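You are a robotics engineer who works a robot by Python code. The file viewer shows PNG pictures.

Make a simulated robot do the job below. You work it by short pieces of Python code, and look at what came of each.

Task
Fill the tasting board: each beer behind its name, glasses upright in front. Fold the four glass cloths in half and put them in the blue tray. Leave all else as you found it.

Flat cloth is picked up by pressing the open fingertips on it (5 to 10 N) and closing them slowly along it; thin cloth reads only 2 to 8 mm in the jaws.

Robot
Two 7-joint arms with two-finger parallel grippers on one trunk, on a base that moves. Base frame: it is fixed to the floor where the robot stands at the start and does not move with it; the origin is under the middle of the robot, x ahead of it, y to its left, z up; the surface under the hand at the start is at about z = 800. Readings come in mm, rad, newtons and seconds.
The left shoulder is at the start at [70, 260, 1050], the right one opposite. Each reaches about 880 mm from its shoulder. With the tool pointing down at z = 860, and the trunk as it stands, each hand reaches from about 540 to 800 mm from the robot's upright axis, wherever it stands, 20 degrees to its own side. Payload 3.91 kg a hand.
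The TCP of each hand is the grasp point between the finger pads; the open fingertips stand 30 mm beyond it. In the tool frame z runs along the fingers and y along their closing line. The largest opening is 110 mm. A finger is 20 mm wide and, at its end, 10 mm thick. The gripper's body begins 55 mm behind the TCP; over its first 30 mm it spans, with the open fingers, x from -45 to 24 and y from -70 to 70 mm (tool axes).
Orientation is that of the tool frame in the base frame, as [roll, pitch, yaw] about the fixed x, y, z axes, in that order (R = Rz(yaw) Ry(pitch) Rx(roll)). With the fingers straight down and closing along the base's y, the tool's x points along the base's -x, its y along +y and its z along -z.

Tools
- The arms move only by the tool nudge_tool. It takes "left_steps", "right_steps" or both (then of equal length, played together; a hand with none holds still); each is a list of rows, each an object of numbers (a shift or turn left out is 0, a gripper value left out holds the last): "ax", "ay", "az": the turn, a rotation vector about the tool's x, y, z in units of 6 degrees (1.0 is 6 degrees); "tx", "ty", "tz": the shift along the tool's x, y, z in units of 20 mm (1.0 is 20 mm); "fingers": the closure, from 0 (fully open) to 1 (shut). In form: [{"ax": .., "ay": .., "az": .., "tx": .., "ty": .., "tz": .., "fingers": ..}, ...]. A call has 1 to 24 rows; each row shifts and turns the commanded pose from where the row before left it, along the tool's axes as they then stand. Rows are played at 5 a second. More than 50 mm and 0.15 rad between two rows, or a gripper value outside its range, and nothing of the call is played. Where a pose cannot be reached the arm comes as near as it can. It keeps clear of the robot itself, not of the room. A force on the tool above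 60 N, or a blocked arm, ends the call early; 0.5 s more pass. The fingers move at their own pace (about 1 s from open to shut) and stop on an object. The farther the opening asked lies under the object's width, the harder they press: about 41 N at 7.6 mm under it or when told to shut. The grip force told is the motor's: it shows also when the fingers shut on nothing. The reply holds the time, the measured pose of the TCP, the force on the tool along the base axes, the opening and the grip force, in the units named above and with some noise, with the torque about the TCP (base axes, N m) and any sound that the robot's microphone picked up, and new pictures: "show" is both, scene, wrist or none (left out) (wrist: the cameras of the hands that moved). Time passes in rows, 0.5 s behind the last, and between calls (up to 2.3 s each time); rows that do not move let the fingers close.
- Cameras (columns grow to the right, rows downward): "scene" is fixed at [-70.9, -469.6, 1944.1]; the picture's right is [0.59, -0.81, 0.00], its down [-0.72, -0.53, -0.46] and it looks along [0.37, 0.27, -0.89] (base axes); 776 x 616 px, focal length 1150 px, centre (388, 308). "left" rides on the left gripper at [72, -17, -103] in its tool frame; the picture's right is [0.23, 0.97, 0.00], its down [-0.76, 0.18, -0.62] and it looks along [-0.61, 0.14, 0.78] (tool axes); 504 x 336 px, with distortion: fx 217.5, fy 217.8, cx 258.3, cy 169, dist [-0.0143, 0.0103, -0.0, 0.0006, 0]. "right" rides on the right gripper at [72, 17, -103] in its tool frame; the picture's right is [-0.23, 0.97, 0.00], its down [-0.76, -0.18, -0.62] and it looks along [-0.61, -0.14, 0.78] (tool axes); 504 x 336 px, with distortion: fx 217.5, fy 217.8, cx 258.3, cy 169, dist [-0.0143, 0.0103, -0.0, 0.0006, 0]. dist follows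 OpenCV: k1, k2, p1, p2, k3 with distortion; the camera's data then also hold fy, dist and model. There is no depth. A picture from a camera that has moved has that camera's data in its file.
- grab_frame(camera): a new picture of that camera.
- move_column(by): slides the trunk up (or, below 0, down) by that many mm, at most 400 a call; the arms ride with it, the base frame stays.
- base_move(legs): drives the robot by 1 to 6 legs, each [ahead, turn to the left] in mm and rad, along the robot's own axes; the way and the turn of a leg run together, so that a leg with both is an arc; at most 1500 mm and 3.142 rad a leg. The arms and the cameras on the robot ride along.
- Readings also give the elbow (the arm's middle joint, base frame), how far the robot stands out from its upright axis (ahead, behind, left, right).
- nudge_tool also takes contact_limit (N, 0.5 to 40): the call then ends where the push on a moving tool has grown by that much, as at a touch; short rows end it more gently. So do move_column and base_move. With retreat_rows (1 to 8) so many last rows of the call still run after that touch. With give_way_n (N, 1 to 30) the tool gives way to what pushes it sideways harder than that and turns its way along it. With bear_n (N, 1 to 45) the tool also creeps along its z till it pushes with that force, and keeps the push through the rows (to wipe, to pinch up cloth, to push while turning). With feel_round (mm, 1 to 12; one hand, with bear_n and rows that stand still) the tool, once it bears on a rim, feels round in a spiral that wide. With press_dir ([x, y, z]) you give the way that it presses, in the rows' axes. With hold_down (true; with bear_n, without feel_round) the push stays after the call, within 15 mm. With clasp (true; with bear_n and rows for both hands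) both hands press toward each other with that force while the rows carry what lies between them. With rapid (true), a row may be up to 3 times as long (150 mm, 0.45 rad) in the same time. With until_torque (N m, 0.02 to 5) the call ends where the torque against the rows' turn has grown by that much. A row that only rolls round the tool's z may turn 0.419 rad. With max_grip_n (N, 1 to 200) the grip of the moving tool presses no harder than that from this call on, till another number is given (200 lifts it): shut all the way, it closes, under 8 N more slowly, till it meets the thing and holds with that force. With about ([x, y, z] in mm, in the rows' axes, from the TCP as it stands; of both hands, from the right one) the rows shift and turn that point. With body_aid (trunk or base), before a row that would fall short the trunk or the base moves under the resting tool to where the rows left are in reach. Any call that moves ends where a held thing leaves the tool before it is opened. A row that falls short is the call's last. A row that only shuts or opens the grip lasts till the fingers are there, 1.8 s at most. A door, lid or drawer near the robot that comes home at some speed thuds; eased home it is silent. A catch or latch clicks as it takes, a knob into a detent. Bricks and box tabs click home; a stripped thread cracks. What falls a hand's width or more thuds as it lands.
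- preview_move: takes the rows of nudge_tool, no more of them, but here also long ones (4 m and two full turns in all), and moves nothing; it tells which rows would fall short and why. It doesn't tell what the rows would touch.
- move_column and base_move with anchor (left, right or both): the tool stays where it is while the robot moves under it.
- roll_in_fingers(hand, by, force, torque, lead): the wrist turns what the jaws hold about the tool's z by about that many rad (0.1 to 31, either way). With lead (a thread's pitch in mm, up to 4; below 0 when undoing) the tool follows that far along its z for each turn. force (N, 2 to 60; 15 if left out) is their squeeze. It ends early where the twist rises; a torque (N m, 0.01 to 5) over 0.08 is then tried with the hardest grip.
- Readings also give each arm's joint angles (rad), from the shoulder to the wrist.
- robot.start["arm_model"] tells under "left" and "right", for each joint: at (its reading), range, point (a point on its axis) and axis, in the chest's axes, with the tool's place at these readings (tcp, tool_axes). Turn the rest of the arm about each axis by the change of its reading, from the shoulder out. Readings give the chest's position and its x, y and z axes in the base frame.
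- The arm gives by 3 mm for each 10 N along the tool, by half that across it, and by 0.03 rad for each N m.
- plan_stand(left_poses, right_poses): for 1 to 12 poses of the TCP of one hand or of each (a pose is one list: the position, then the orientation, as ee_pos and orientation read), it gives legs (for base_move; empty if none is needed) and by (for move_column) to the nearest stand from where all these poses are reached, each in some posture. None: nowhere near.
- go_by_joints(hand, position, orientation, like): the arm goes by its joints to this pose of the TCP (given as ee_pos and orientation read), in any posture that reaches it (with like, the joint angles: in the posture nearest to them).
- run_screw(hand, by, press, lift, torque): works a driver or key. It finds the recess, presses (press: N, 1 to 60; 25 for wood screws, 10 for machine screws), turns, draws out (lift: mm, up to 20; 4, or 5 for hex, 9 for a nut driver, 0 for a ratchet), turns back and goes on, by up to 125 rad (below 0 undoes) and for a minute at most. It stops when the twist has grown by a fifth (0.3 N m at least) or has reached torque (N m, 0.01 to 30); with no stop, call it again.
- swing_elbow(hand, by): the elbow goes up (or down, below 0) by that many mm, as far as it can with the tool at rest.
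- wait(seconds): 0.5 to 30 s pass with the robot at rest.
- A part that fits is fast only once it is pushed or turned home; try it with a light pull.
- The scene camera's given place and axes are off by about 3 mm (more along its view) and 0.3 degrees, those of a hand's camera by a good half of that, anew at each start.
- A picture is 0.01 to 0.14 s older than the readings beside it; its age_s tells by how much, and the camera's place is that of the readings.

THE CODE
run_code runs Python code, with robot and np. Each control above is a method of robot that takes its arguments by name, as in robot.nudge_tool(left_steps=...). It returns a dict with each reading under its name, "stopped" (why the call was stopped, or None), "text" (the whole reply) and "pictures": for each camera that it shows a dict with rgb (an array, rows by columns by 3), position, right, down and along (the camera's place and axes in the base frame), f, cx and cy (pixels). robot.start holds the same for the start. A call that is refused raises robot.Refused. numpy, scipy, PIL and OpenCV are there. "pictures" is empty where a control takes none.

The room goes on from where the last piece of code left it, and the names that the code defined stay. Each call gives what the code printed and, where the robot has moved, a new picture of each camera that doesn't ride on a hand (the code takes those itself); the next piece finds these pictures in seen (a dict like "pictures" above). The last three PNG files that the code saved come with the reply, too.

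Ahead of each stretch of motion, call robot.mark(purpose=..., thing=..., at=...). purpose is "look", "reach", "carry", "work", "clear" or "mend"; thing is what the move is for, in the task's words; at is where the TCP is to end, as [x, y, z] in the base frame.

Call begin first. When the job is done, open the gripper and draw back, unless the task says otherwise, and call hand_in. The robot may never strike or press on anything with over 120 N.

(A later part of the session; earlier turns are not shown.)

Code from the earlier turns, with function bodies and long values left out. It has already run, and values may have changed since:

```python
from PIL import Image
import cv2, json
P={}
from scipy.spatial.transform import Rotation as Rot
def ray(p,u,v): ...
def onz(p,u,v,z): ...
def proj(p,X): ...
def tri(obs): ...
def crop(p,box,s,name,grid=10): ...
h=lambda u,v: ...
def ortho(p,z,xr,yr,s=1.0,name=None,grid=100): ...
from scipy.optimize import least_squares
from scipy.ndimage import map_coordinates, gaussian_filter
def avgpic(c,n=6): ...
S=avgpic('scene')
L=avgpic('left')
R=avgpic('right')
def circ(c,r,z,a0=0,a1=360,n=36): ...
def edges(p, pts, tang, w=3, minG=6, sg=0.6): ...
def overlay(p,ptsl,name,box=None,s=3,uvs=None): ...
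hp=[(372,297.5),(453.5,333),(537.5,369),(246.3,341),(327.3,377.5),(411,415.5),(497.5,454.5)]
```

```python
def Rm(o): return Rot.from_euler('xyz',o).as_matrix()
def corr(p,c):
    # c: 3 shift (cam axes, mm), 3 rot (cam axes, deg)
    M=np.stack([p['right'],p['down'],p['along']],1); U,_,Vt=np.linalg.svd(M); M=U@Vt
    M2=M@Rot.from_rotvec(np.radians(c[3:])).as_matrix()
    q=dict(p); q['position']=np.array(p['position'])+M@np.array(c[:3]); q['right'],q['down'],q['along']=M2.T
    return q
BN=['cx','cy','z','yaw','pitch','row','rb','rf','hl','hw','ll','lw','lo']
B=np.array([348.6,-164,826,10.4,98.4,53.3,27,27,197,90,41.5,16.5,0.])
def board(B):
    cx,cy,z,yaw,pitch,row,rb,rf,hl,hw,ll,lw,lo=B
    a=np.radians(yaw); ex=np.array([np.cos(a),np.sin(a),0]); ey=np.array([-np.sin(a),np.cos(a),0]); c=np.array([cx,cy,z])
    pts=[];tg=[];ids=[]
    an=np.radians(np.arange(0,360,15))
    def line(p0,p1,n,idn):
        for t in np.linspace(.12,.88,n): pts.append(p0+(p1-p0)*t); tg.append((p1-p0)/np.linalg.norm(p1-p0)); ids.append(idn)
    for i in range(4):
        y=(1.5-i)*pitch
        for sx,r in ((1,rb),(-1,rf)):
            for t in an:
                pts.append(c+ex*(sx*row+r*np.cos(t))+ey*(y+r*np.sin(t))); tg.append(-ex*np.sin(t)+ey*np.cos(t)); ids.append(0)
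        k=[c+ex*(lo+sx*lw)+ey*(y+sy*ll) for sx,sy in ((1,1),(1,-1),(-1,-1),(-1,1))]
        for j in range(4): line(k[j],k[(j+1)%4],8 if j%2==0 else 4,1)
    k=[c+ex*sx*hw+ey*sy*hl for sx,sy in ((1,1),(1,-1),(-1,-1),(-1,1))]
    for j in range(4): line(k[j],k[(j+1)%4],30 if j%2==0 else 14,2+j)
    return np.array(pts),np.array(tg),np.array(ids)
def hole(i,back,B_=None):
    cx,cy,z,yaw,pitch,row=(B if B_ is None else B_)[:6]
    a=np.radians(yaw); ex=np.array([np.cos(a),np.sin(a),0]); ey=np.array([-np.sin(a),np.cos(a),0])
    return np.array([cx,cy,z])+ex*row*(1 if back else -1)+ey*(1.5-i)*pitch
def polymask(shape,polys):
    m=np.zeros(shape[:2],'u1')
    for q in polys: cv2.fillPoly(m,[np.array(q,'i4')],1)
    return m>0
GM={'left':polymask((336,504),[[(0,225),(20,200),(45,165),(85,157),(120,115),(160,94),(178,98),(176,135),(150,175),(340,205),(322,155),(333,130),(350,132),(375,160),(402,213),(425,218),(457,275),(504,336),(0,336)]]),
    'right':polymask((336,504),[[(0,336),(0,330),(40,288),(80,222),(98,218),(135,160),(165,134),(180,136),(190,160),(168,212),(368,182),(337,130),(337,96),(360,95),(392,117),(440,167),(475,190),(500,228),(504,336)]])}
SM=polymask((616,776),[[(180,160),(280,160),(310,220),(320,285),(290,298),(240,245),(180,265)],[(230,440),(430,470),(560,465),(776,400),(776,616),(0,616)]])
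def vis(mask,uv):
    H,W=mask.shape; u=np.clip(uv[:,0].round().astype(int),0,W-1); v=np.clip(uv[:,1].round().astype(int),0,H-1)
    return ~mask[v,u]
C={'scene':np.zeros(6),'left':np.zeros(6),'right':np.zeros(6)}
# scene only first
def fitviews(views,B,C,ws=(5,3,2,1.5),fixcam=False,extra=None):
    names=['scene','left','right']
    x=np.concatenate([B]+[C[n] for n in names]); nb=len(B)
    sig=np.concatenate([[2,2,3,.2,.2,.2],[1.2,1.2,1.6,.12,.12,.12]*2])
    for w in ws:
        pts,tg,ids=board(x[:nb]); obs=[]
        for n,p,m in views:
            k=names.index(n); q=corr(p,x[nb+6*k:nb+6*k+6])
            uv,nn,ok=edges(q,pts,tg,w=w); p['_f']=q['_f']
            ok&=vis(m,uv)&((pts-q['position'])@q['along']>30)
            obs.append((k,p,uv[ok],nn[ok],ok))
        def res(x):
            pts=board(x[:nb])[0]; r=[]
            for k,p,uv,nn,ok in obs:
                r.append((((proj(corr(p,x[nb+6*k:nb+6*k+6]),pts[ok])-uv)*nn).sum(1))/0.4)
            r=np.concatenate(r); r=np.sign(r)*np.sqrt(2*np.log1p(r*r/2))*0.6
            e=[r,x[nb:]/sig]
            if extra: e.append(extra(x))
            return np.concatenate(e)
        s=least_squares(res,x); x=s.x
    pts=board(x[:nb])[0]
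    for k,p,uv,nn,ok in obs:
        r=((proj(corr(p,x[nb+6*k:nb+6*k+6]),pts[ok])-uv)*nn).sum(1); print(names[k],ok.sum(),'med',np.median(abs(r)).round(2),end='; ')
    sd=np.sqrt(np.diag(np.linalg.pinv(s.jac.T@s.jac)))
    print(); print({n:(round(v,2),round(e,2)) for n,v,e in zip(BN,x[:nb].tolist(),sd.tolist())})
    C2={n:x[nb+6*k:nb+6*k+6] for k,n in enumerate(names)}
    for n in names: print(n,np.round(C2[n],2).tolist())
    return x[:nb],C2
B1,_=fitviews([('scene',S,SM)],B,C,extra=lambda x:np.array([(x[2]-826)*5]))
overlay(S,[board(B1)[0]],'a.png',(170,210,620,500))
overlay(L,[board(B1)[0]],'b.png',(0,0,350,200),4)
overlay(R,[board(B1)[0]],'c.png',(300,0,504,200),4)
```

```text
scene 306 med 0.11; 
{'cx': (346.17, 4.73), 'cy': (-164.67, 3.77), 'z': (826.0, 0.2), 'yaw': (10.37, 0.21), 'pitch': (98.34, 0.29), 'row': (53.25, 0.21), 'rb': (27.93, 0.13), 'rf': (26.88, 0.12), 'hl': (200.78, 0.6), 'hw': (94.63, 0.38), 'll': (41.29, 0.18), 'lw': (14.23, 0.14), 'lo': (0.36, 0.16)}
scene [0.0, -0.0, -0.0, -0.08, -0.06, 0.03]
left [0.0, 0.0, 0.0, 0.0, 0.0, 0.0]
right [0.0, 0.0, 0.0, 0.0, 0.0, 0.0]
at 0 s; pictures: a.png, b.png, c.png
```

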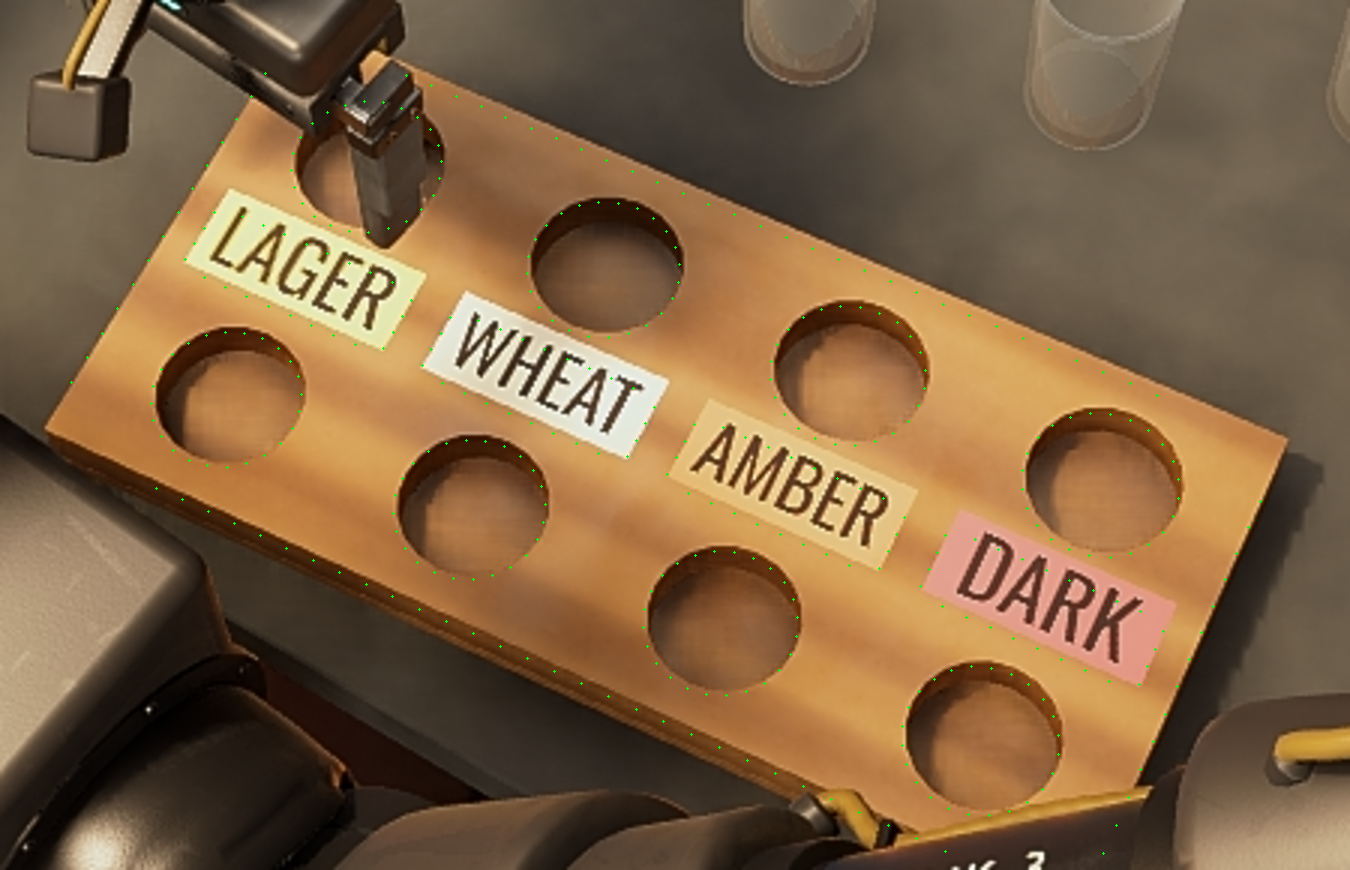

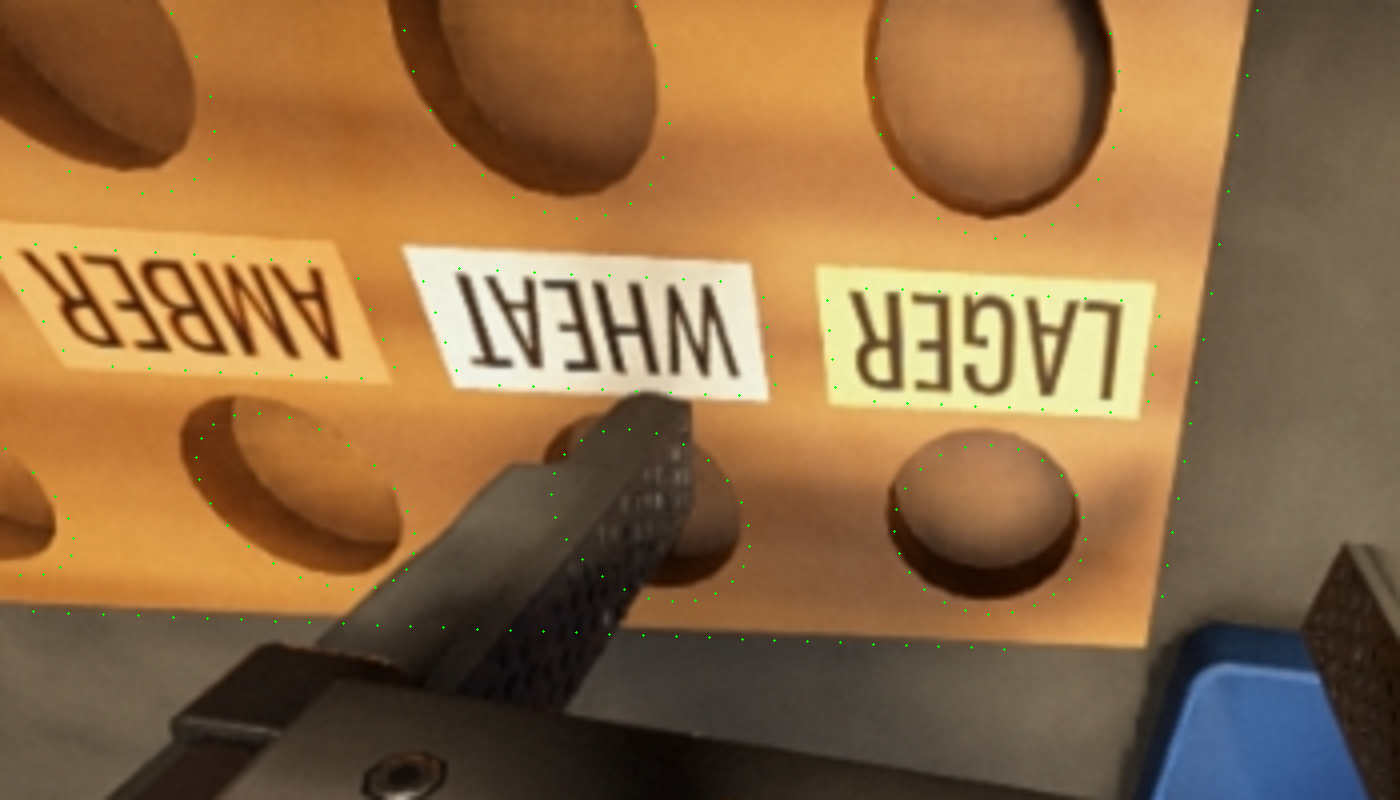

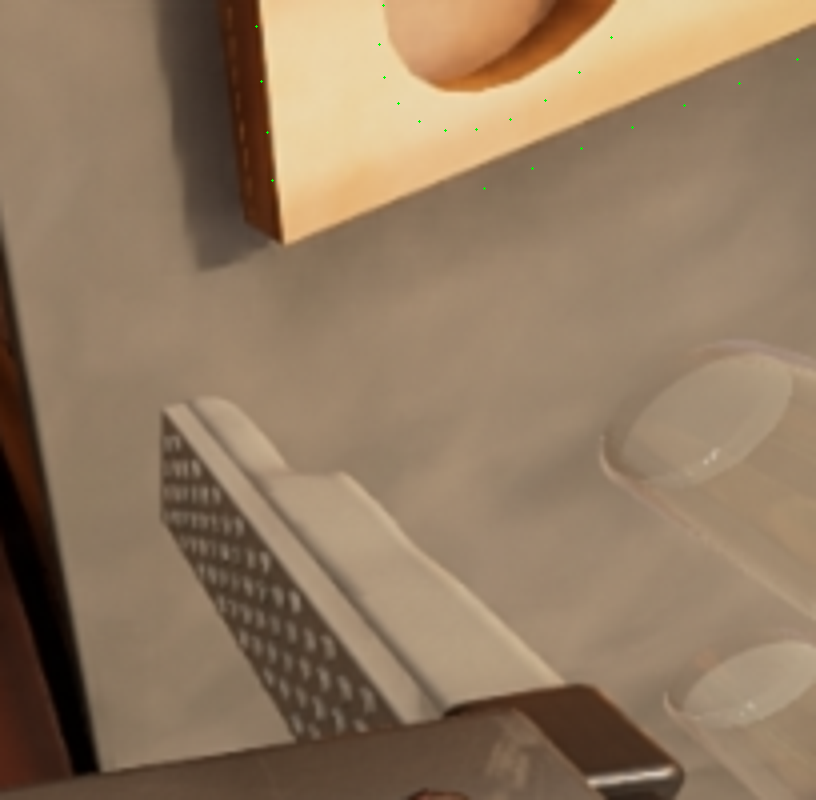

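```python
def bpt(B,sx,sy):
    cx,cy,z,yaw=B[:4]; a=np.radians(yaw)
    return np.array([cx+sx*np.cos(a)-sy*np.sin(a),cy+sx*np.sin(a)+sy*np.cos(a),z])
B=B1.copy(); B[11]=16.7; B[9]=96.5
def cps(B):
    pitch,ll,lw,hl,hw=B[4],B[10],B[11],B[8],B[9]
    o=[]
    for i,sx,sy,s,l in [(0,1,1,(491,546),(569,209)),(0,1,-1,(624,603),(416,199)),(0,-1,1,(464,595),(577,142)),(0,-1,-1,(599,654),(408,133)),(1,1,1,(649,615),(384,200)),(1,1,-1,(785,674),(225,193)),(1,-1,1,(621,664),(376,132)),(1,-1,-1,(760,725),(202,123))]:
        X=bpt(B,sx*lw,(1.5-i)*pitch+sy*ll); o+= [(0,X,h(*s)),(1,X,h(*l))]
    o+=[(0,bpt(B,hw,-hl),h(1199,712)),(2,bpt(B,hw,-hl),h(741,121)),(1,bpt(B,hw,hl),h(573,323)),(0,bpt(B,-hw,hl),h(370,705))]
    return o
sig=np.concatenate([[2,2,3,.2,.2,.2],[1.2,1.2,1.6,.12,.12,.12]*2])
def res(x):
    Bx=x[:13]; cams=[corr(p,x[13+6*k:19+6*k]) for k,p in enumerate((S,L,R))]
    return np.concatenate([(proj(cams[k],X)[0]-uv)/.6 for k,X,uv in cps(Bx)]+[x[13:]/sig,(Bx[4:]-B[4:])/2])
s=least_squares(res,np.concatenate([B,np.zeros(18)])); x=s.x; print(np.round(x,2).tolist(), s.cost)
B=x[:13]; C={n:x[13+6*k:19+6*k] for k,n in enumerate(['scene','left','right'])}
B,C=fitviews([('scene',S,SM),('left',L,GM['left']),('right',R,GM['right'])],B,C,ws=(2,1.5,1.5))
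overlay(corr(S,C['scene']),[board(B)[0]],'a.png',(170,210,620,500))
overlay(corr(L,C['left']),[board(B)[0]],'b.png',(0,0,350,200),4)
overlay(corr(R,C['right']),[board(B)[0]],'c.png',(300,0,504,200),4)
```

```text
[342.84, -165.93, 826.55, 10.28, 97.86, 53.25, 27.93, 26.88, 199.97, 94.37, 41.29, 16.54, 0.36, -1.02, 0.98, 1.08, -0.28, -0.12, 0.17, 0.38, -1.08, -1.23, 0.03, 0.05, 0.05, 0.15, 1.64, 1.31, -0.08, -0.01, 0.04] 25.44465065941251
scene 300 med 0.1; left 199 med 0.1; right 17 med 0.09; 
{'cx': (340.41, 1.03), 'cy': (-166.43, 0.97), 'z': (826.84, 1.51), 'yaw': (10.28, 0.1), 'pitch': (97.97, 0.26), 'row': (52.92, 0.16), 'rb': (27.76, 0.1), 'rf': (26.8, 0.1), 'hl': (200.01, 0.53), 'hw': (96.05, 0.29), 'll': (41.13, 0.15), 'lw': (17.11, 0.09), 'lo': (3.37, 0.1)}
scene [-0.15, 1.0, 1.79, -0.26, -0.14, 0.18]
left [0.54, -0.5, -1.28, -0.02, 0.06, 0.04]
right [-0.01, 1.01, 1.05, -0.05, -0.02, 0.03]
at 0 s; pictures: a.png, b.png, c.png
```

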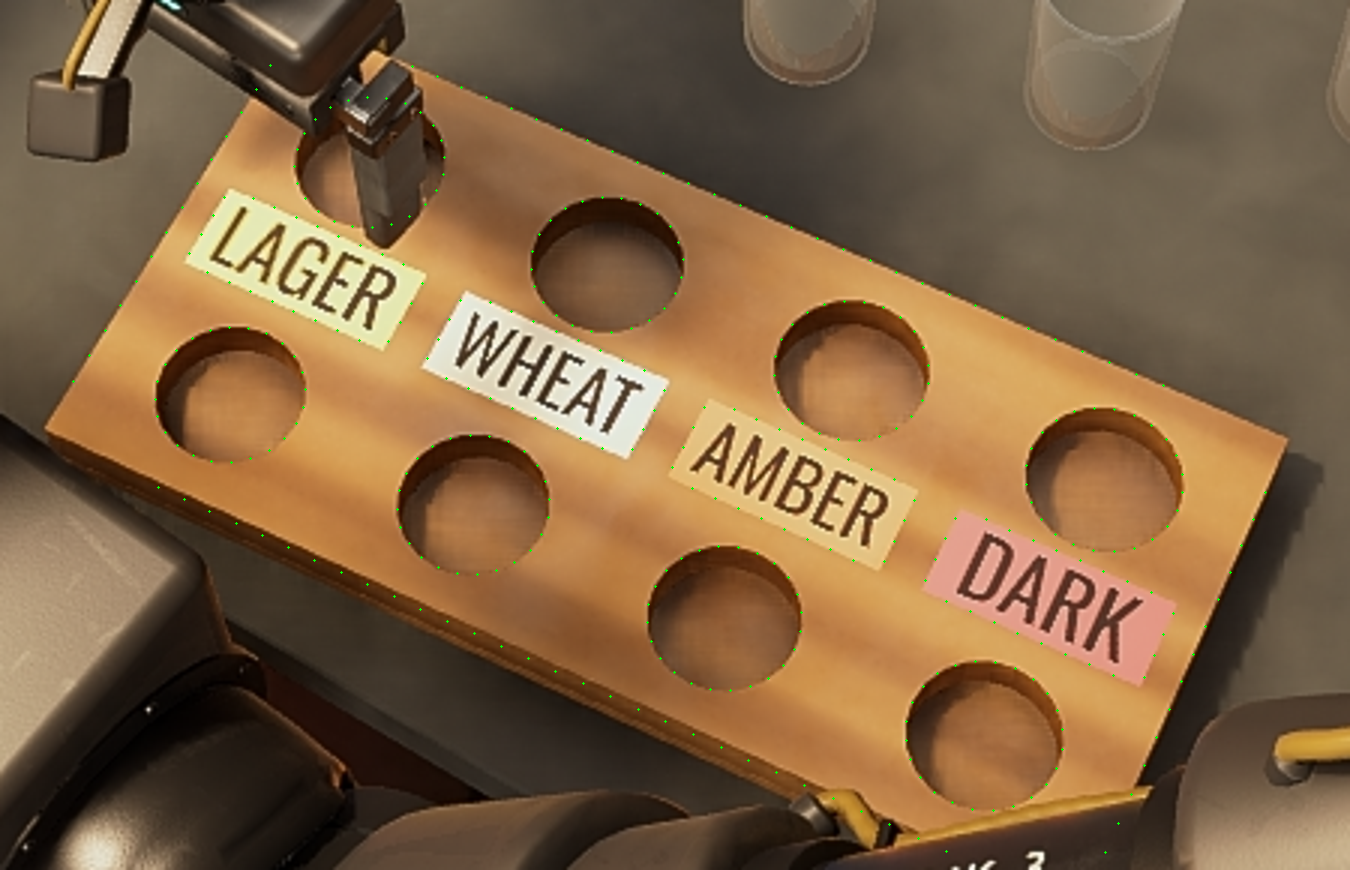

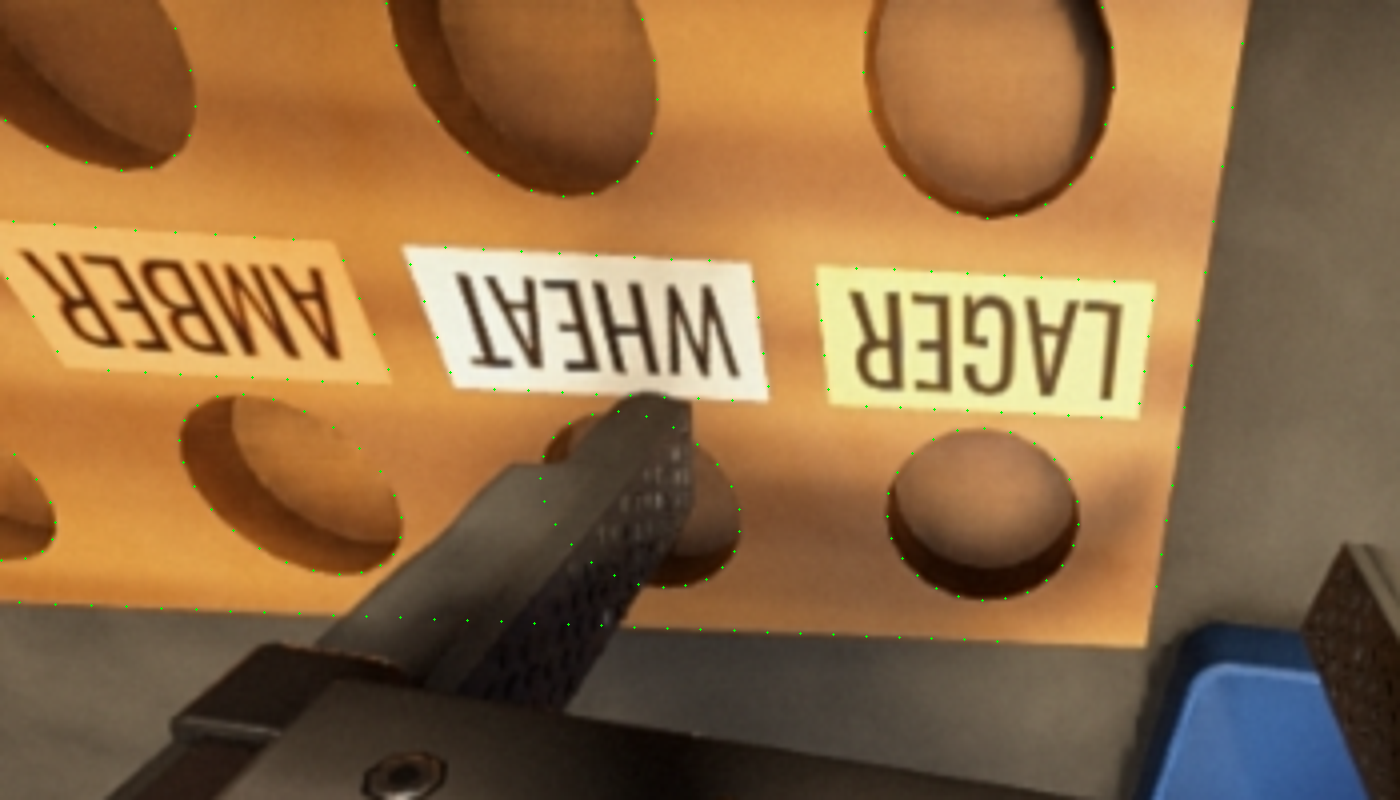

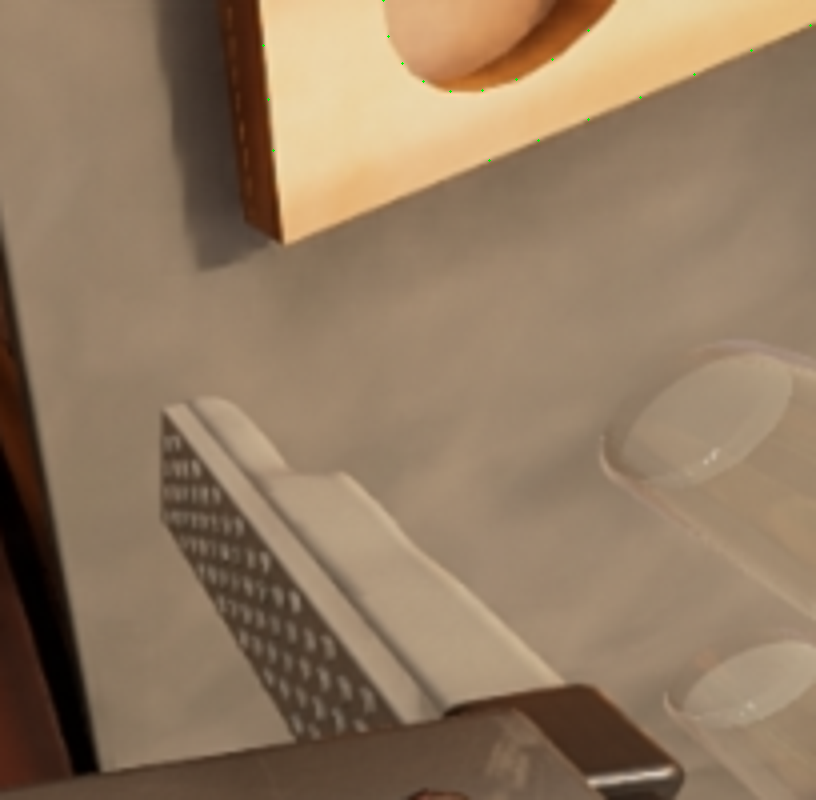

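```python
Sc,Lc,Rc=corr(S,C['scene']),corr(L,C['left']),corr(R,C['right'])
# board bottom corner in right cam (crop 300,0, x4)
def cpx(box,s,u,v): return (box[0]+(u+.5)/s-.5, box[1]+(v+.5)/s-.5)
top=onz(Rc,*cpx((300,0),4,284,244),B[2]); o,d=ray(Rc,*cpx((300,0),4,245,220))
t=((top-o)[:2]@d[:2])/(d[:2]@d[:2]); print('board corner top',top,'bottom',o+t*d)
top=onz(Sc,*cpx((170,210),3,45,428),B[2]); o,d=ray(Sc,*cpx((170,210),3,52,452)); t=((top-o)[:2]@d[:2])/(d[:2]@d[:2]); print(top,o+t*d)
# hole floor
o,d=ray(Lc,*cpx((0,0),4,985,568)); Hc=hole(0,True); 
for z in (805,808,811,814): 
    X=onz(Lc,*cpx((0,0),4,985,568),z); print(z,np.linalg.norm((X-Hc)[:2]))
A=lambda u,v:cpx((330,0),4,u,v)
def vert(p,uvb,uvt,zb):
    b=onz(p,*uvb,zb); o,d=ray(p,*uvt); t=((b-o)[:2]@d[:2])/(d[:2]@d[:2]); return b,o+t*d
for n,b,t in [('g1',(436,884),(446,721)),('g2',(812,968),(843,811)),('g3',(1213,980),(1271,823)),('g4',(873,584),(904,412)),('lager',(180,652),(171,282)),('dark',(1254,614),(1375,239))]:
    print(n,*vert(Sc,A(*b),A(*t),800))
print('amber',onz(Sc,*A(621,335),800))
```

```text
board corner top [ 470.4 -345.8  826.8] bottom [ 470.3 -345.6  798.7]
[212.8  13.3 826.8] [212.2  13.7 806.8]
805 29.58244896315835
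808 27.744833767587988
811 25.907786035180226
814 24.07143568669385
g1 [ 521.1 -102.6  800. ] [ 520.9 -102.3  885.4]
g2 [ 561.7 -205.9  800. ] [ 561.4 -205.2  883.9]
g3 [ 626.1 -300.7  800. ] [ 626.1 -300.7  884.4]
g4 [ 684.4 -148.   800. ] [ 683.8 -146.7  883.9]
lager [542.1   5.4 800. ] [542.1   5.4 972.8]
dark [ 742.3 -245.7  800. ] [ 741.9 -244.3  972.8]
amber [716.9 -34.7 800. ]
at 0 s; pictures: none, as the robot has not moved
```

```python
def ridge(p,pts,tang,w=2):
    g=gaussian_filter(p['rgb'].astype(float).mean(2),.5)
    uv=proj(p,pts); t=proj(p,pts+0.5*tang)-uv; t/=np.linalg.norm(t,axis=1)[:,None]; nn=np.stack([-t[:,1],t[:,0]],1)
    s=np.arange(-w,w+.01,.1); prof=0
    for dt in (-1,0,1):
        q=uv[:,None]+nn[:,None]*s[None,:,None]+dt*t[:,None]
        f=lambda qq:map_coordinates(g,[qq[...,1],qq[...,0]],order=3,mode='nearest')
        prof=prof+(f(q)-.5*f(q+1.7*nn[:,None])-.5*f(q-1.7*nn[:,None]))/3
    i=prof.argmax(1); ok=(i>1)&(i<len(s)-2)&(prof.max(1)>3)
    return uv+nn*s[i][:,None],nn,ok
def fitcirc(p,c,r,z,a0=0,a1=360,mode='edge',fixr=False,ws=(3,2,1.5),n=48,minG=4,mask=None):
    x=np.array([c[0],c[1],r],float)
    for w in ws:
        pts=circ(x,x[2],z,a0,a1,n); rel=pts-[x[0],x[1],z]; tg=np.stack([-rel[:,1],rel[:,0],0*rel[:,0]],1)/x[2]
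        uv,nn,ok=(edges(p,pts,tg,w=w,minG=minG) if mode=='edge' else ridge(p,pts,tg,w))
        if mask is not None: ok&=vis(mask,uv)
        f=lambda x:np.append(((proj(p,circ(x,x[2],z,a0,a1,n))-uv)*nn).sum(1)[ok],(x[2]-r)*(30 if fixr else .01))
        s=least_squares(f,x,loss='cauchy',f_scale=.3); x=s.x
    return x,int(ok.sum()),round(float(np.median(abs(s.fun))),2)
G={'g1':(521,-102.5),'g2':(561.5,-205.5),'g3':(626,-300.7),'g4':(684,-147.5)}
ov=[]
for n,c in G.items():
    va=np.degrees(np.arctan2(-469.6-c[1],-70.9-c[0]))
    t=fitcirc(Sc,c,25,885,mode='ridge'); b=fitcirc(Sc,c,23,800,va-80,va+80,mode='ridge'); print(n,'top',t,'bot',b)
    ov+=[circ(t[0],t[0][2],885),circ(b[0],b[0][2],800)]
BT={'lager':(542,5.4),'dark':(742,-245),'amber':(717,-34.7),'wheat':tuple(onz(Sc,108.5,247,800)[:2])}
for n,c in BT.items():
    va=np.degrees(np.arctan2(-469.6-c[1],-70.9-c[0]))
    b=fitcirc(Sc,c,24.3,800,va-80,va+80); print(n,'bot',b); ov+=[circ(b[0],b[0][2],800)]
    if n!='amber':
        t=fitcirc(Sc,b[0][:2] if n=='wheat' else c,13,972,va+100,va+260); print('  cap',t); ov+=[circ(t[0],t[0][2],972)]
    for z in (835,890): ov+=[circ(b[0],b[0][2],z,va-90,va+90)]
overlay(Sc,ov,'a.png',(330,0,710,290),4)
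overlay(Sc,ov,'b.png',(40,130,160,290),6)
overlay(Lc,ov,'c.png',(380,20,504,170),6)
```

```text
g1 top (array([ 521. , -102.3,   25.8]), 47, 0.1) bot (array([ 522. , -101.9,   23.5]), 48, 0.01)
g2 top (array([ 560.8, -205.3,   25.8]), 48, 0.1) bot (array([ 561.5, -205.2,   23.4]), 48, 0.02)
g3 top (array([ 625.7, -300.5,   25.7]), 48, 0.1) bot (array([ 626.7, -300.6,   23.5]), 48, 0.02)
g4 top (array([ 682.8, -147. ,   25.7]), 48, 0.1) bot (array([ 683.6, -147.1,   23.2]), 47, 0.1)
lager bot (array([542.8,   5.9,  25.8]), 48, 0.09)
  cap (array([543.1,   6.5,  12.7]), 48, 0.09)
dark bot (array([ 742.9, -244.8,   25.6]), 48, 0.1)
  cap (array([ 743.1, -244.3,   13.1]), 48, 0.01)
amber bot (array([717.8, -34. ,  25.6]), 48, 0.09)
wheat bot (array([268. , 185.3,  25.5]), 45, 0.1)
  cap (array([268.1, 185.3,  14. ]), 32, 0.01)
at 0 s; pictures: a.png, b.png, c.png
```

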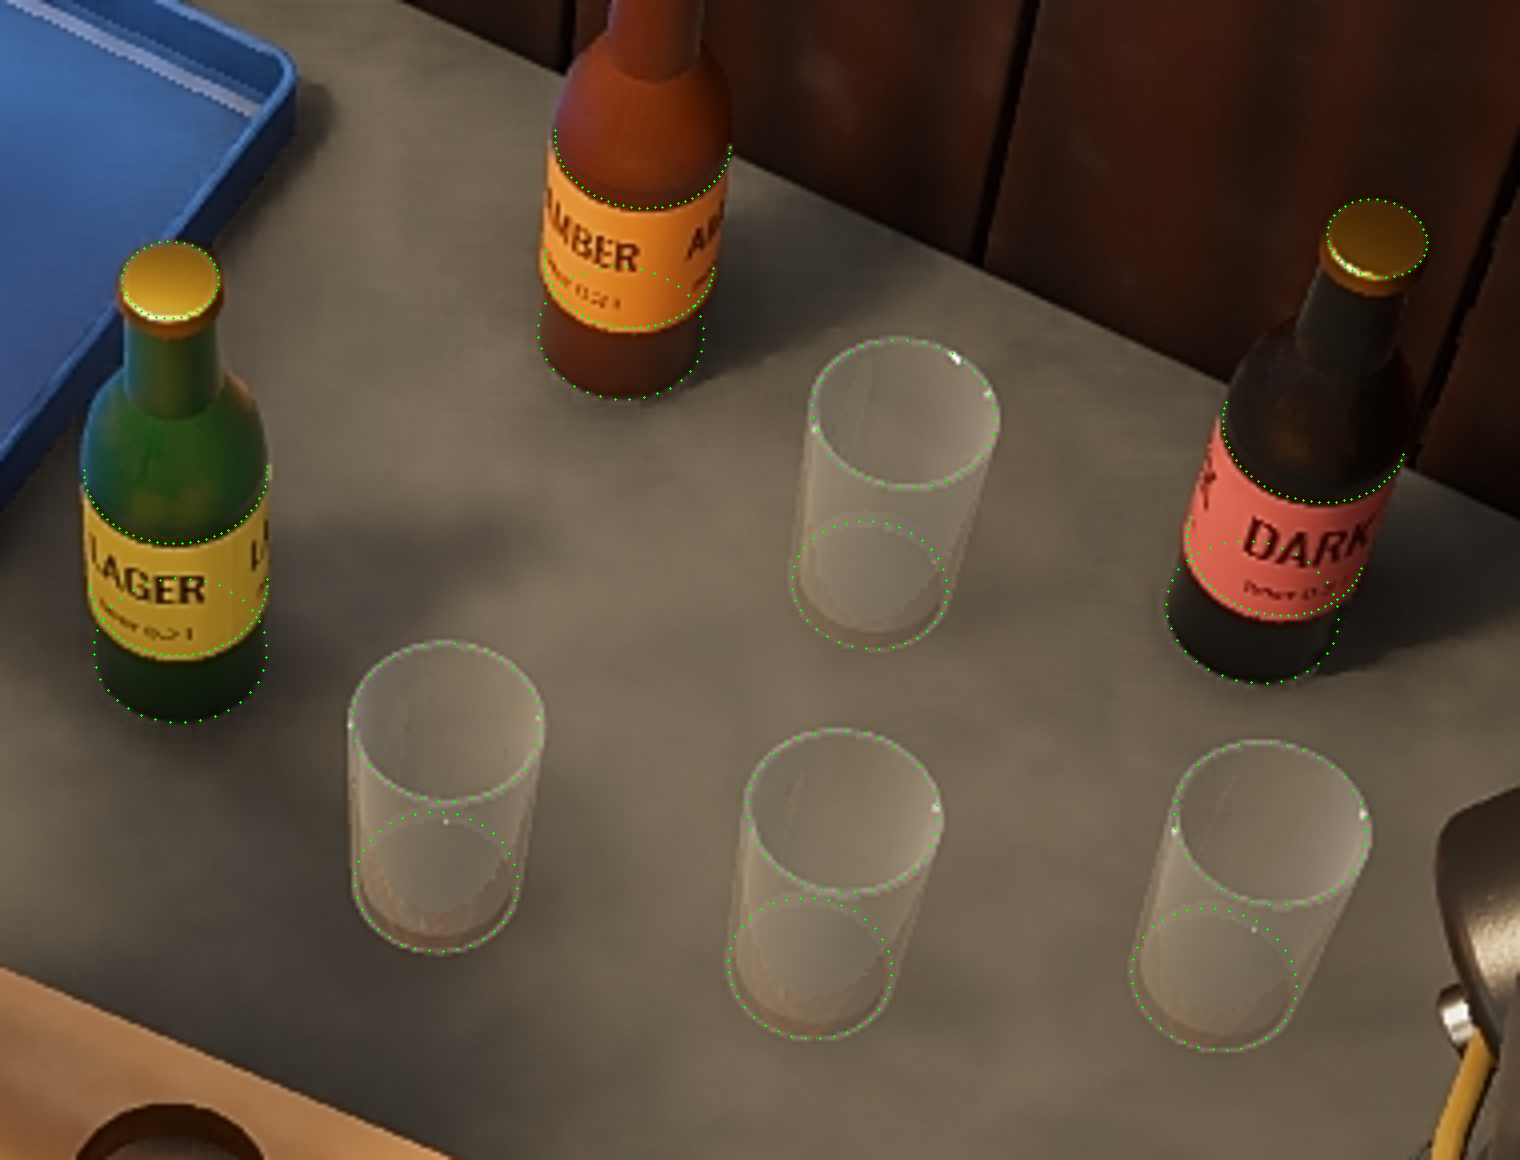

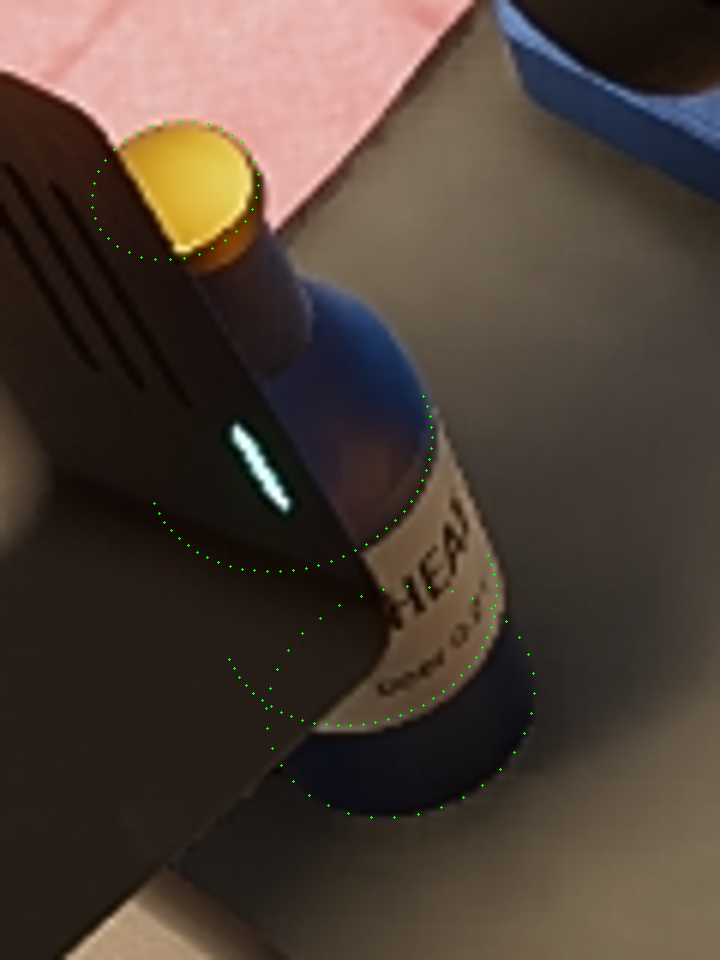

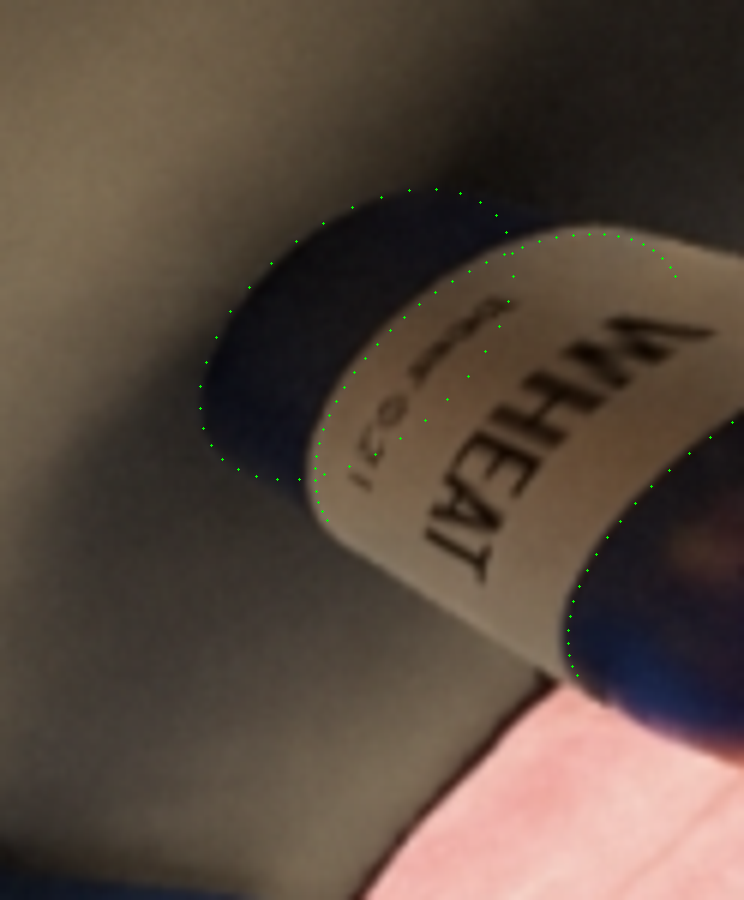

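```python
from scipy.spatial.transform import Slerp
ST={'r':robot.start}
def Rdown(yaw=0,tilt=0,roll=0):
    # tool down, turned by yaw (deg) about z; tilt>0: fingers point forward (away from the robot)
    return Rot.from_euler('z',yaw,degrees=True).as_matrix()@Rot.from_euler('y',-tilt,degrees=True).as_matrix()@Rot.from_euler('x',roll,degrees=True).as_matrix()@np.diag([-1.,1,-1])
def pose(hn,r=None):
    r=r or ST['r']; return np.array(r[hn+'_ee_pos'],float),Rm(r[hn+'_orientation'])
def rows_from(p0,R0,poses):
    rows=[]
    for p,Rr,f in poses:
        t=R0.T@(p-p0)/20; a=np.degrees(Rot.from_matrix(R0.T@Rr).as_rotvec())/6
        d=dict(tx=float(t[0]),ty=float(t[1]),tz=float(t[2]),ax=float(a[0]),ay=float(a[1]),az=float(a[2]))
        if f is not None: d['fingers']=float(np.clip(f,0,1))
        rows.append(d); p0,R0=p,Rr
    return rows
def prev(hn,wps,start=None):
    p0,R0=start or pose(hn)
    r=robot.preview_move(**{hn+'_steps':rows_from(p0,R0,[(np.array(w[0],float),w[1],None) for w in wps])})
    return r
r=prev('left',[((317,-8,1030),Rdown()),((268,185,1030),Rdown()),((268,185,968),Rdown()),((268,185,1020),Rdown()),((384,-109,1020),Rdown()),((384,-109,975),Rdown()),((384,-109,1030),Rdown()),((543,6,1030),Rdown()),((543,6,968),Rdown()),((366,-12,975),Rdown())])
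print(r)
for i in range(4): print(hole(i,1),hole(i,0))
for t in (0,10,15,20):
    print(t,prev('right',[((500,-400,1050),Rdown(15,t)),((743,-245,1030),Rdown(15,t)),((743,-245,968),Rdown(15,t)),((419,-301,975),Rdown(15,t)),((419,-301,1030),Rdown(15,t)),((718,-34,1030),Rdown(15,t)),((718,-34,968),Rdown(15,t)),((401,-205,975),Rdown(15,t))])['text'])
```

```text
{'stopped': None, 'text': 'left hand would fall short: row 2, 3, 4, 6 (row 2: joint 4 at its end (1 is at the shoulder); short by 31.0 mm and 0.0 rad; another posture of the arm reaches the last pose; with body_aid the robot looks for a place from which the rows are in reach)', 'left hand would fall short': 'row 2, 3, 4, 6 (row 2: joint 4 at its end (1 is at the shoulder); short by 31.0 mm and 0.0 rad; another posture of the arm reaches the last pose; with body_aid the robot looks for a place from which the rows are in reach)', 'pictures': {}}
[366.3 -12.4 826.8] [262.1 -31.3 826.8]
[ 383.7 -108.8  826.8] [ 279.6 -127.7  826.8]
[ 401.2 -205.2  826.8] [ 297.1 -224.1  826.8]
[ 418.7 -301.6  826.8] [ 314.6 -320.5  826.8]
0 right hand would fall short: row 2, 3, 4, 6, 7, 8 (row 2: joint 2, 5 at its end (1 is at the shoulder); short by 251.0 mm and 0.0 rad; another posture of the arm reaches the last pose; with body_aid the robot looks for a place from which the rows are in reach)
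10 right hand would fall short: row 2, 3, 4, 6, 7, 8 (row 2: joint 2, 5 at its end (1 is at the shoulder); short by 177.0 mm and 0.0 rad; the last pose is in reach with the trunk moved by -100.0 mm; with body_aid the robot looks for a place from which the rows are in reach)
15 right hand would fall short: row 2, 3, 4, 6, 7, 8 (row 2: joint 2, 5 at its end (1 is at the shoulder); short by 146.0 mm and 0.0 rad; the last pose is in reach with the trunk moved by -100.0 mm; with body_aid the robot looks for a place from which the rows are in reach)
20 right hand would fall short: row 2, 3, 4, 6, 7, 8 (row 2: joint 2, 5 at its end (1 is at the shoulder); short by 117.0 mm and 0.0 rad; the last pose is in reach with the trunk moved by -150.0 mm; with body_aid the robot looks for a place from which the rows are in reach)
at 0 s; pictures: scene
```

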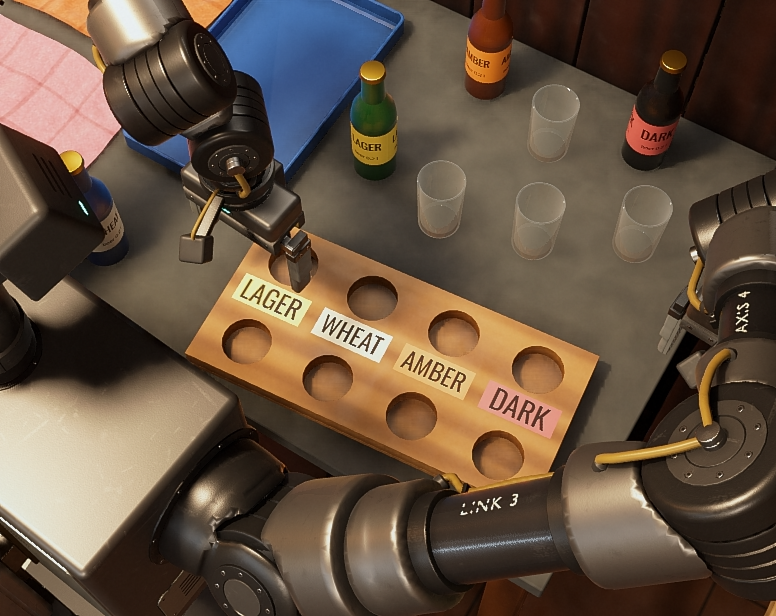

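```python
AM=robot.start['arm_model']
JM={hn:dict(at=np.array(AM[hn]['at']),rng=np.array(AM[hn]['range']),pt=np.array(AM[hn]['point']),ax=np.array([np.array(a)/np.linalg.norm(a) for a in AM[hn]['axis']]),tcp=np.array(AM[hn]['tcp']),R=np.array(AM[hn]['tool_axes']).T) for hn in ('left','right')}
def rod(a,t):
    K=np.array([[0,-a[2],a[1]],[a[2],0,-a[0]],[-a[1],a[0],0]]); return np.eye(3)+np.sin(t)*K+(1-np.cos(t))*K@K
def fk(hn,q):
    m=JM[hn]; Rr=np.eye(3); t=np.zeros(3); pts=[];axs=[]
    for i in range(7):
        pts.append(Rr@m['pt'][i]+t); axs.append(Rr@m['ax'][i])
        Ri=rod(m['ax'][i],q[i]-m['at'][i]); t=t+Rr@(m['pt'][i]-Ri@m['pt'][i]); Rr=Rr@Ri
    return Rr@m['tcp']+t,Rr@m['R'],np.array(pts),np.array(axs)
def logR(M):
    c=np.clip((np.trace(M)-1)/2,-1,1); t=np.arccos(c); v=np.array([M[2,1]-M[1,2],M[0,2]-M[2,0],M[1,0]-M[0,1]])
    return v*.5 if t<1e-6 else (v*t/(2*np.sin(t)) if t<3.13 else Rot.from_matrix(M).as_rotvec())
def ik(hn,p,Rr,q0,chest=(0,0,1050,0),it=80,center=0.0,marg=0.03):
    Rc_=Rot.from_euler('z',chest[3]).as_matrix(); p=Rc_.T@(np.array(p,float)-chest[:3]); Rr=Rc_.T@Rr
    m=JM[hn]; lo,hi=m['rng'][:,0]+marg,m['rng'][:,1]-marg; q=np.clip(np.array(q0,float),lo,hi); mid=(lo+hi)/2; half=(hi-lo)/2
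    for k in range(it):
        x,Rx,pts,axs=fk(hn,q); e=np.concatenate([(p-x)/300,logR(Rr@Rx.T)])
        J=np.concatenate([np.cross(axs,x-pts).T/300,axs.T]); free=np.ones(7,bool)
        g=-center*((q-mid)/half)**3/half if k<it-10 else np.zeros(7)
        for _ in range(3):
            Jf=J*free; Pi=Jf.T@np.linalg.inv(Jf@Jf.T+2e-3*np.eye(6)); dq=Pi@e+(np.eye(7)-Pi@Jf)@(g*free)
            bad=((q<=lo)&(dq<0))|((q>=hi)&(dq>0))
            if not bad.any(): break
            free&=~bad
        n=np.abs(dq).max(); q=np.clip(q+dq*min(1,.3/max(n,1e-9)),lo,hi)
        if center==0 and np.linalg.norm(e)<2e-4: break
    x,Rx,pts,_=fk(hn,q)
    return q,float(np.linalg.norm(p-x)),float(np.linalg.norm(logR(Rr@Rx.T))),pts@Rc_.T+chest[:3]
rng=np.random.default_rng(0)
def sols(hn,p,Rr,chest=(0,0,1050,0),n=14):
    m=JM[hn]; out=[]
    for k in range(n):
        q,e,er,pts=ik(hn,p,Rr,m['at'] if k==0 else rng.uniform(m['rng'][:,0],m['rng'][:,1]),chest,center=.3,it=70)
        if e<1.5 and er<.01 and not any(np.abs(q-o[0]).max()<.4 for o in out): out.append((q,np.minimum(q-m['rng'][:,0],m['rng'][:,1]-q).min(),pts[3]))
    return out
def show(hn,p,Rr,chest=(0,0,1050,0),n=14):
    for q,mg,el in sols(hn,p,Rr,chest,n): print('   ',np.round(q,2).tolist(),'marg %.2f'%mg,'elbow',el.round())
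for hn in ('left','right'):
    for q in ([0]*7,):
        x,Rx,pts,axs=fk(hn,q); print(hn,x,'\n',np.round(Rx,2).tolist(),'\n',pts,'\n',np.round(axs,2).tolist())
import time; t0=time.time()
for nm,hn,p,Rr in [('wheat L','left',(268,185,968),Rdown()),('wheat R','right',(268,185,968),Rdown(40)),('dark','right',(743,-245,968),Rdown(0,20)),('dark','right',(743,-245,968),Rdown(0,45)),('amber','right',(718,-34,968),Rdown(20,30)),('amber L','left',(718,-34,968),Rdown(-20,30)),('lager','left',(543,6,968),Rdown()),('g4','right',(683,-147,885),Rdown()),('f0','right',(262,-31,890),Rdown()),('f3','right',(314,-320,890),Rdown())]:
    print(nm); show(hn,p,Rr)
print(time.time()-t0)
```

```text
left [  69.8  260.3 -878.1] 
 [[-1.0, 0.0, 0.0], [0.0, 1.0, -0.0], [-0.0, -0.0, -1.0]] 
 [[  69.8  188.     0. ]
 [  69.8  260.4   -0. ]
 [  69.8  260.3 -113.6]
 [ 100.8  260.3 -378.5]
 [  69.8  260.3 -610.6]
 [  69.8  260.3 -688.1]
 [  69.8  260.3 -743.1]] 
 [[0.0, -1.0, 0.0], [1.0, 0.0, 0.0], [-0.0, 0.0, 1.0], [0.0, -1.0, 0.0], [1.0, 0.0, 0.0], [0.0, -1.0, 0.0], [-0.0, 0.0, 1.0]]
right [  69.8 -260.  -877.9] 
 [[-1.0, 0.0, 0.0], [0.0, 1.0, -0.0], [-0.0, -0.0, -1.0]] 
 [[  69.8 -187.6    0.1]
 [  69.8 -259.9    0.1]
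 [  69.8 -259.9 -113.5]
 [ 100.9 -260.  -378.3]
 [  69.8 -260.  -610.4]
 [  69.8 -260.1 -687.9]
 [  69.8 -260.  -742.9]] 
 [[0.0, -1.0, 0.0], [-1.0, 0.0, -0.0], [-0.0, -0.0, -1.0], [-0.0, -1.0, 0.0], [-1.0, -0.0, -0.0], [-0.0, -1.0, 0.0], [0.0, -0.0, -1.0]]
wheat L
wheat R
dark
    [2.0, 0.2, -2.11, 0.81, -1.23, 0.41, 2.23] marg 0.24 elbow [ 419. -308. 1191.]
dark
    [1.82, 0.52, -1.62, 1.39, -1.16, -0.39, 2.37] marg 0.30 elbow [ 402. -422. 1135.]
    [1.01, 0.04, -0.2, 1.51, 0.49, -1.74, -0.29] marg 0.26 elbow [ 407. -267.  876.]
amber
    [1.14, -0.29, -0.22, 1.23, 0.25, -1.88, -0.19] marg 0.11 elbow [ 411. -146.  928.]
    [1.93, 0.04, -1.78, 1.01, -1.17, 0.09, 2.25] marg 0.29 elbow [ 427. -246. 1177.]
amber L
    [1.92, -0.16, -1.8, 0.76, -1.18, 0.14, 2.23] marg 0.24 elbow [ 419.  169. 1169.]
lager
    [2.39, -0.18, -2.42, 1.46, -0.6, 0.89, -2.97] marg 0.03 elbow [ 339.  173. 1303.]
    [2.18, -0.08, -2.02, 1.34, -1.23, 0.71, 2.97] marg 0.03 elbow [ 384.  201. 1255.]
g4
    [1.92, -0.26, 2.54, 0.72, 1.22, 0.87, -2.02] marg 0.03 elbow [ 426. -179. 1154.]
    [1.94, -0.07, -2.46, 0.78, -1.13, 0.89, 2.46] marg 0.11 elbow [ 429. -212. 1162.]
f0
    [2.22, -0.05, -1.7, 2.46, -0.95, 0.28, -2.15] marg 0.05 elbow [ 371. -209. 1275.]
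f3
2.020798921585083
at 0 s; pictures: none, as the robot has not moved
```

```python
BT={'lager':(543.0,6.2),'dark':(743.0,-244.6),'amber':(717.8,-34.0),'wheat':(268.0,185.3)}
G={'g1':(521.5,-102.1),'g2':(561.2,-205.2),'g3':(626.2,-300.5),'g4':(683.2,-147.0)}
qn=np.array([0.3,0.3,0,1.5,0,-1.6,0])
def best(hn,p,Rr,ch,seeds):
    b=None
    for s in seeds:
        q,e,er,pts=ik(hn,p,Rr,s,ch,center=.3,it=50)
        if e<1.5 and er<.01:
            m=JM[hn]; mg=np.minimum(q-m['rng'][:,0],m['rng'][:,1]-q).min()
            if b is None or mg>b[0]: b=(mg,q)
    return b
T=[('wheat',(*BT['wheat'],970)),('wheat^',(*BT['wheat'],1030)),('lager',(*BT['lager'],970)),('amber',(*BT['amber'],970)),('dark',(*BT['dark'],970))]+[(f'b{i}',(*hole(i,1)[:2],1000)) for i in range(4)]+[(n,(*c,880)) for n,c in G.items()]+[(f'f{i}',(*hole(i,0)[:2],890)) for i in range(4)]+[('f0^',(*hole(0,0)[:2],1080))]
print(' '*22,' '.join('%6s'%n for n,_ in T))
for dz in (150,250,330,380):
  for tilt in (0,20):
    for hn in ('left','right'):
        out=[]
        for n,p in T:
            sh=np.array([70,260 if hn=='left' else -260]); yaw=np.degrees(np.arctan2(p[1]-sh[1],p[0]-sh[0]))*.6
            b=best(hn,p,Rdown(yaw,tilt),(0,0,1050+dz,0),[qn]); out.append('%6s'%('-' if b is None else '%.2f'%b[0]))
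        print('%4d tilt %2d %-9s'%(dz,tilt,hn),' '.join(out))
```

```text
wheat wheat^  lager  amber   dark     b0     b1     b2     b3     g1     g2     g3     g4     f0     f1     f2     f3    f0^
 150 tilt  0 left           -      -      -      -      -      -      -      -      -      -      -      -      -      -      -      -      -      -
 150 tilt  0 right          -      -      -   0.08   0.16      -      -      -      -      -      -      -   0.10      -      -      -      -      -
 150 tilt 20 left           -      -      -   0.05      -      -      -      -      -   0.11      -      -      -      -      -      -      -      -
 150 tilt 20 right          -      -      -   0.13   0.23      -      -      -      -      -   0.03   0.13   0.28      -      -      -      -      -
 250 tilt  0 left           -      -      -      -      -      -      -      -      -      -      -      -      -      -      -      -      -      -
 250 tilt  0 right          -      -      -      -   0.33      -      -      -      -      -   0.03   0.16   0.27      -      -      -      -      -
 250 tilt 20 left           -      -   0.11   0.10      -      -      -      -      -   0.14      -      -      -   0.13   0.18   0.06      -      -
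 250 tilt 20 right          -      -   0.12   0.18   0.40      -      -      -      -   0.29   0.32   0.41   0.34   0.14   0.06      -   0.05      -
 330 tilt  0 left           -      -   0.08      -      -      -      -      -      -      -      -      -      -   0.09   0.16      -      -      -
 330 tilt  0 right          -      -   0.09      -      -      -      -      -      -   0.24   0.27   0.41      -   0.08   0.09   0.09   0.08      -
 330 tilt 20 left           -      -   0.27   0.05      -   0.08   0.16   0.03      -   0.19      -      -      -   0.40   0.35   0.10      -      -
 330 tilt 20 right       0.16   0.06   0.25   0.22   0.45   0.07   0.07   0.08   0.08   0.40   0.42   0.49   0.41   0.39   0.28   0.25   0.29      -
 380 tilt  0 left           -      -   0.15      -      -      -   0.03      -      -      -      -      -      -   0.25   0.17      -      -      -
 380 tilt  0 right       0.03      -   0.13      -      -      -      -      -      -   0.28   0.36   0.48      -   0.24   0.25   0.26   0.24      -
 380 tilt 20 left        0.13      -   0.28      -      -   0.24   0.27   0.05      -   0.20      -      -      -   0.56   0.37   0.10      -      -
 380 tilt 20 right       0.20   0.15   0.27   0.18   0.45   0.24   0.25   0.25   0.25   0.47   0.50   0.55   0.38   0.53   0.43   0.40   0.45      -
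at 0 s; pictures: none, as the robot has not moved
```

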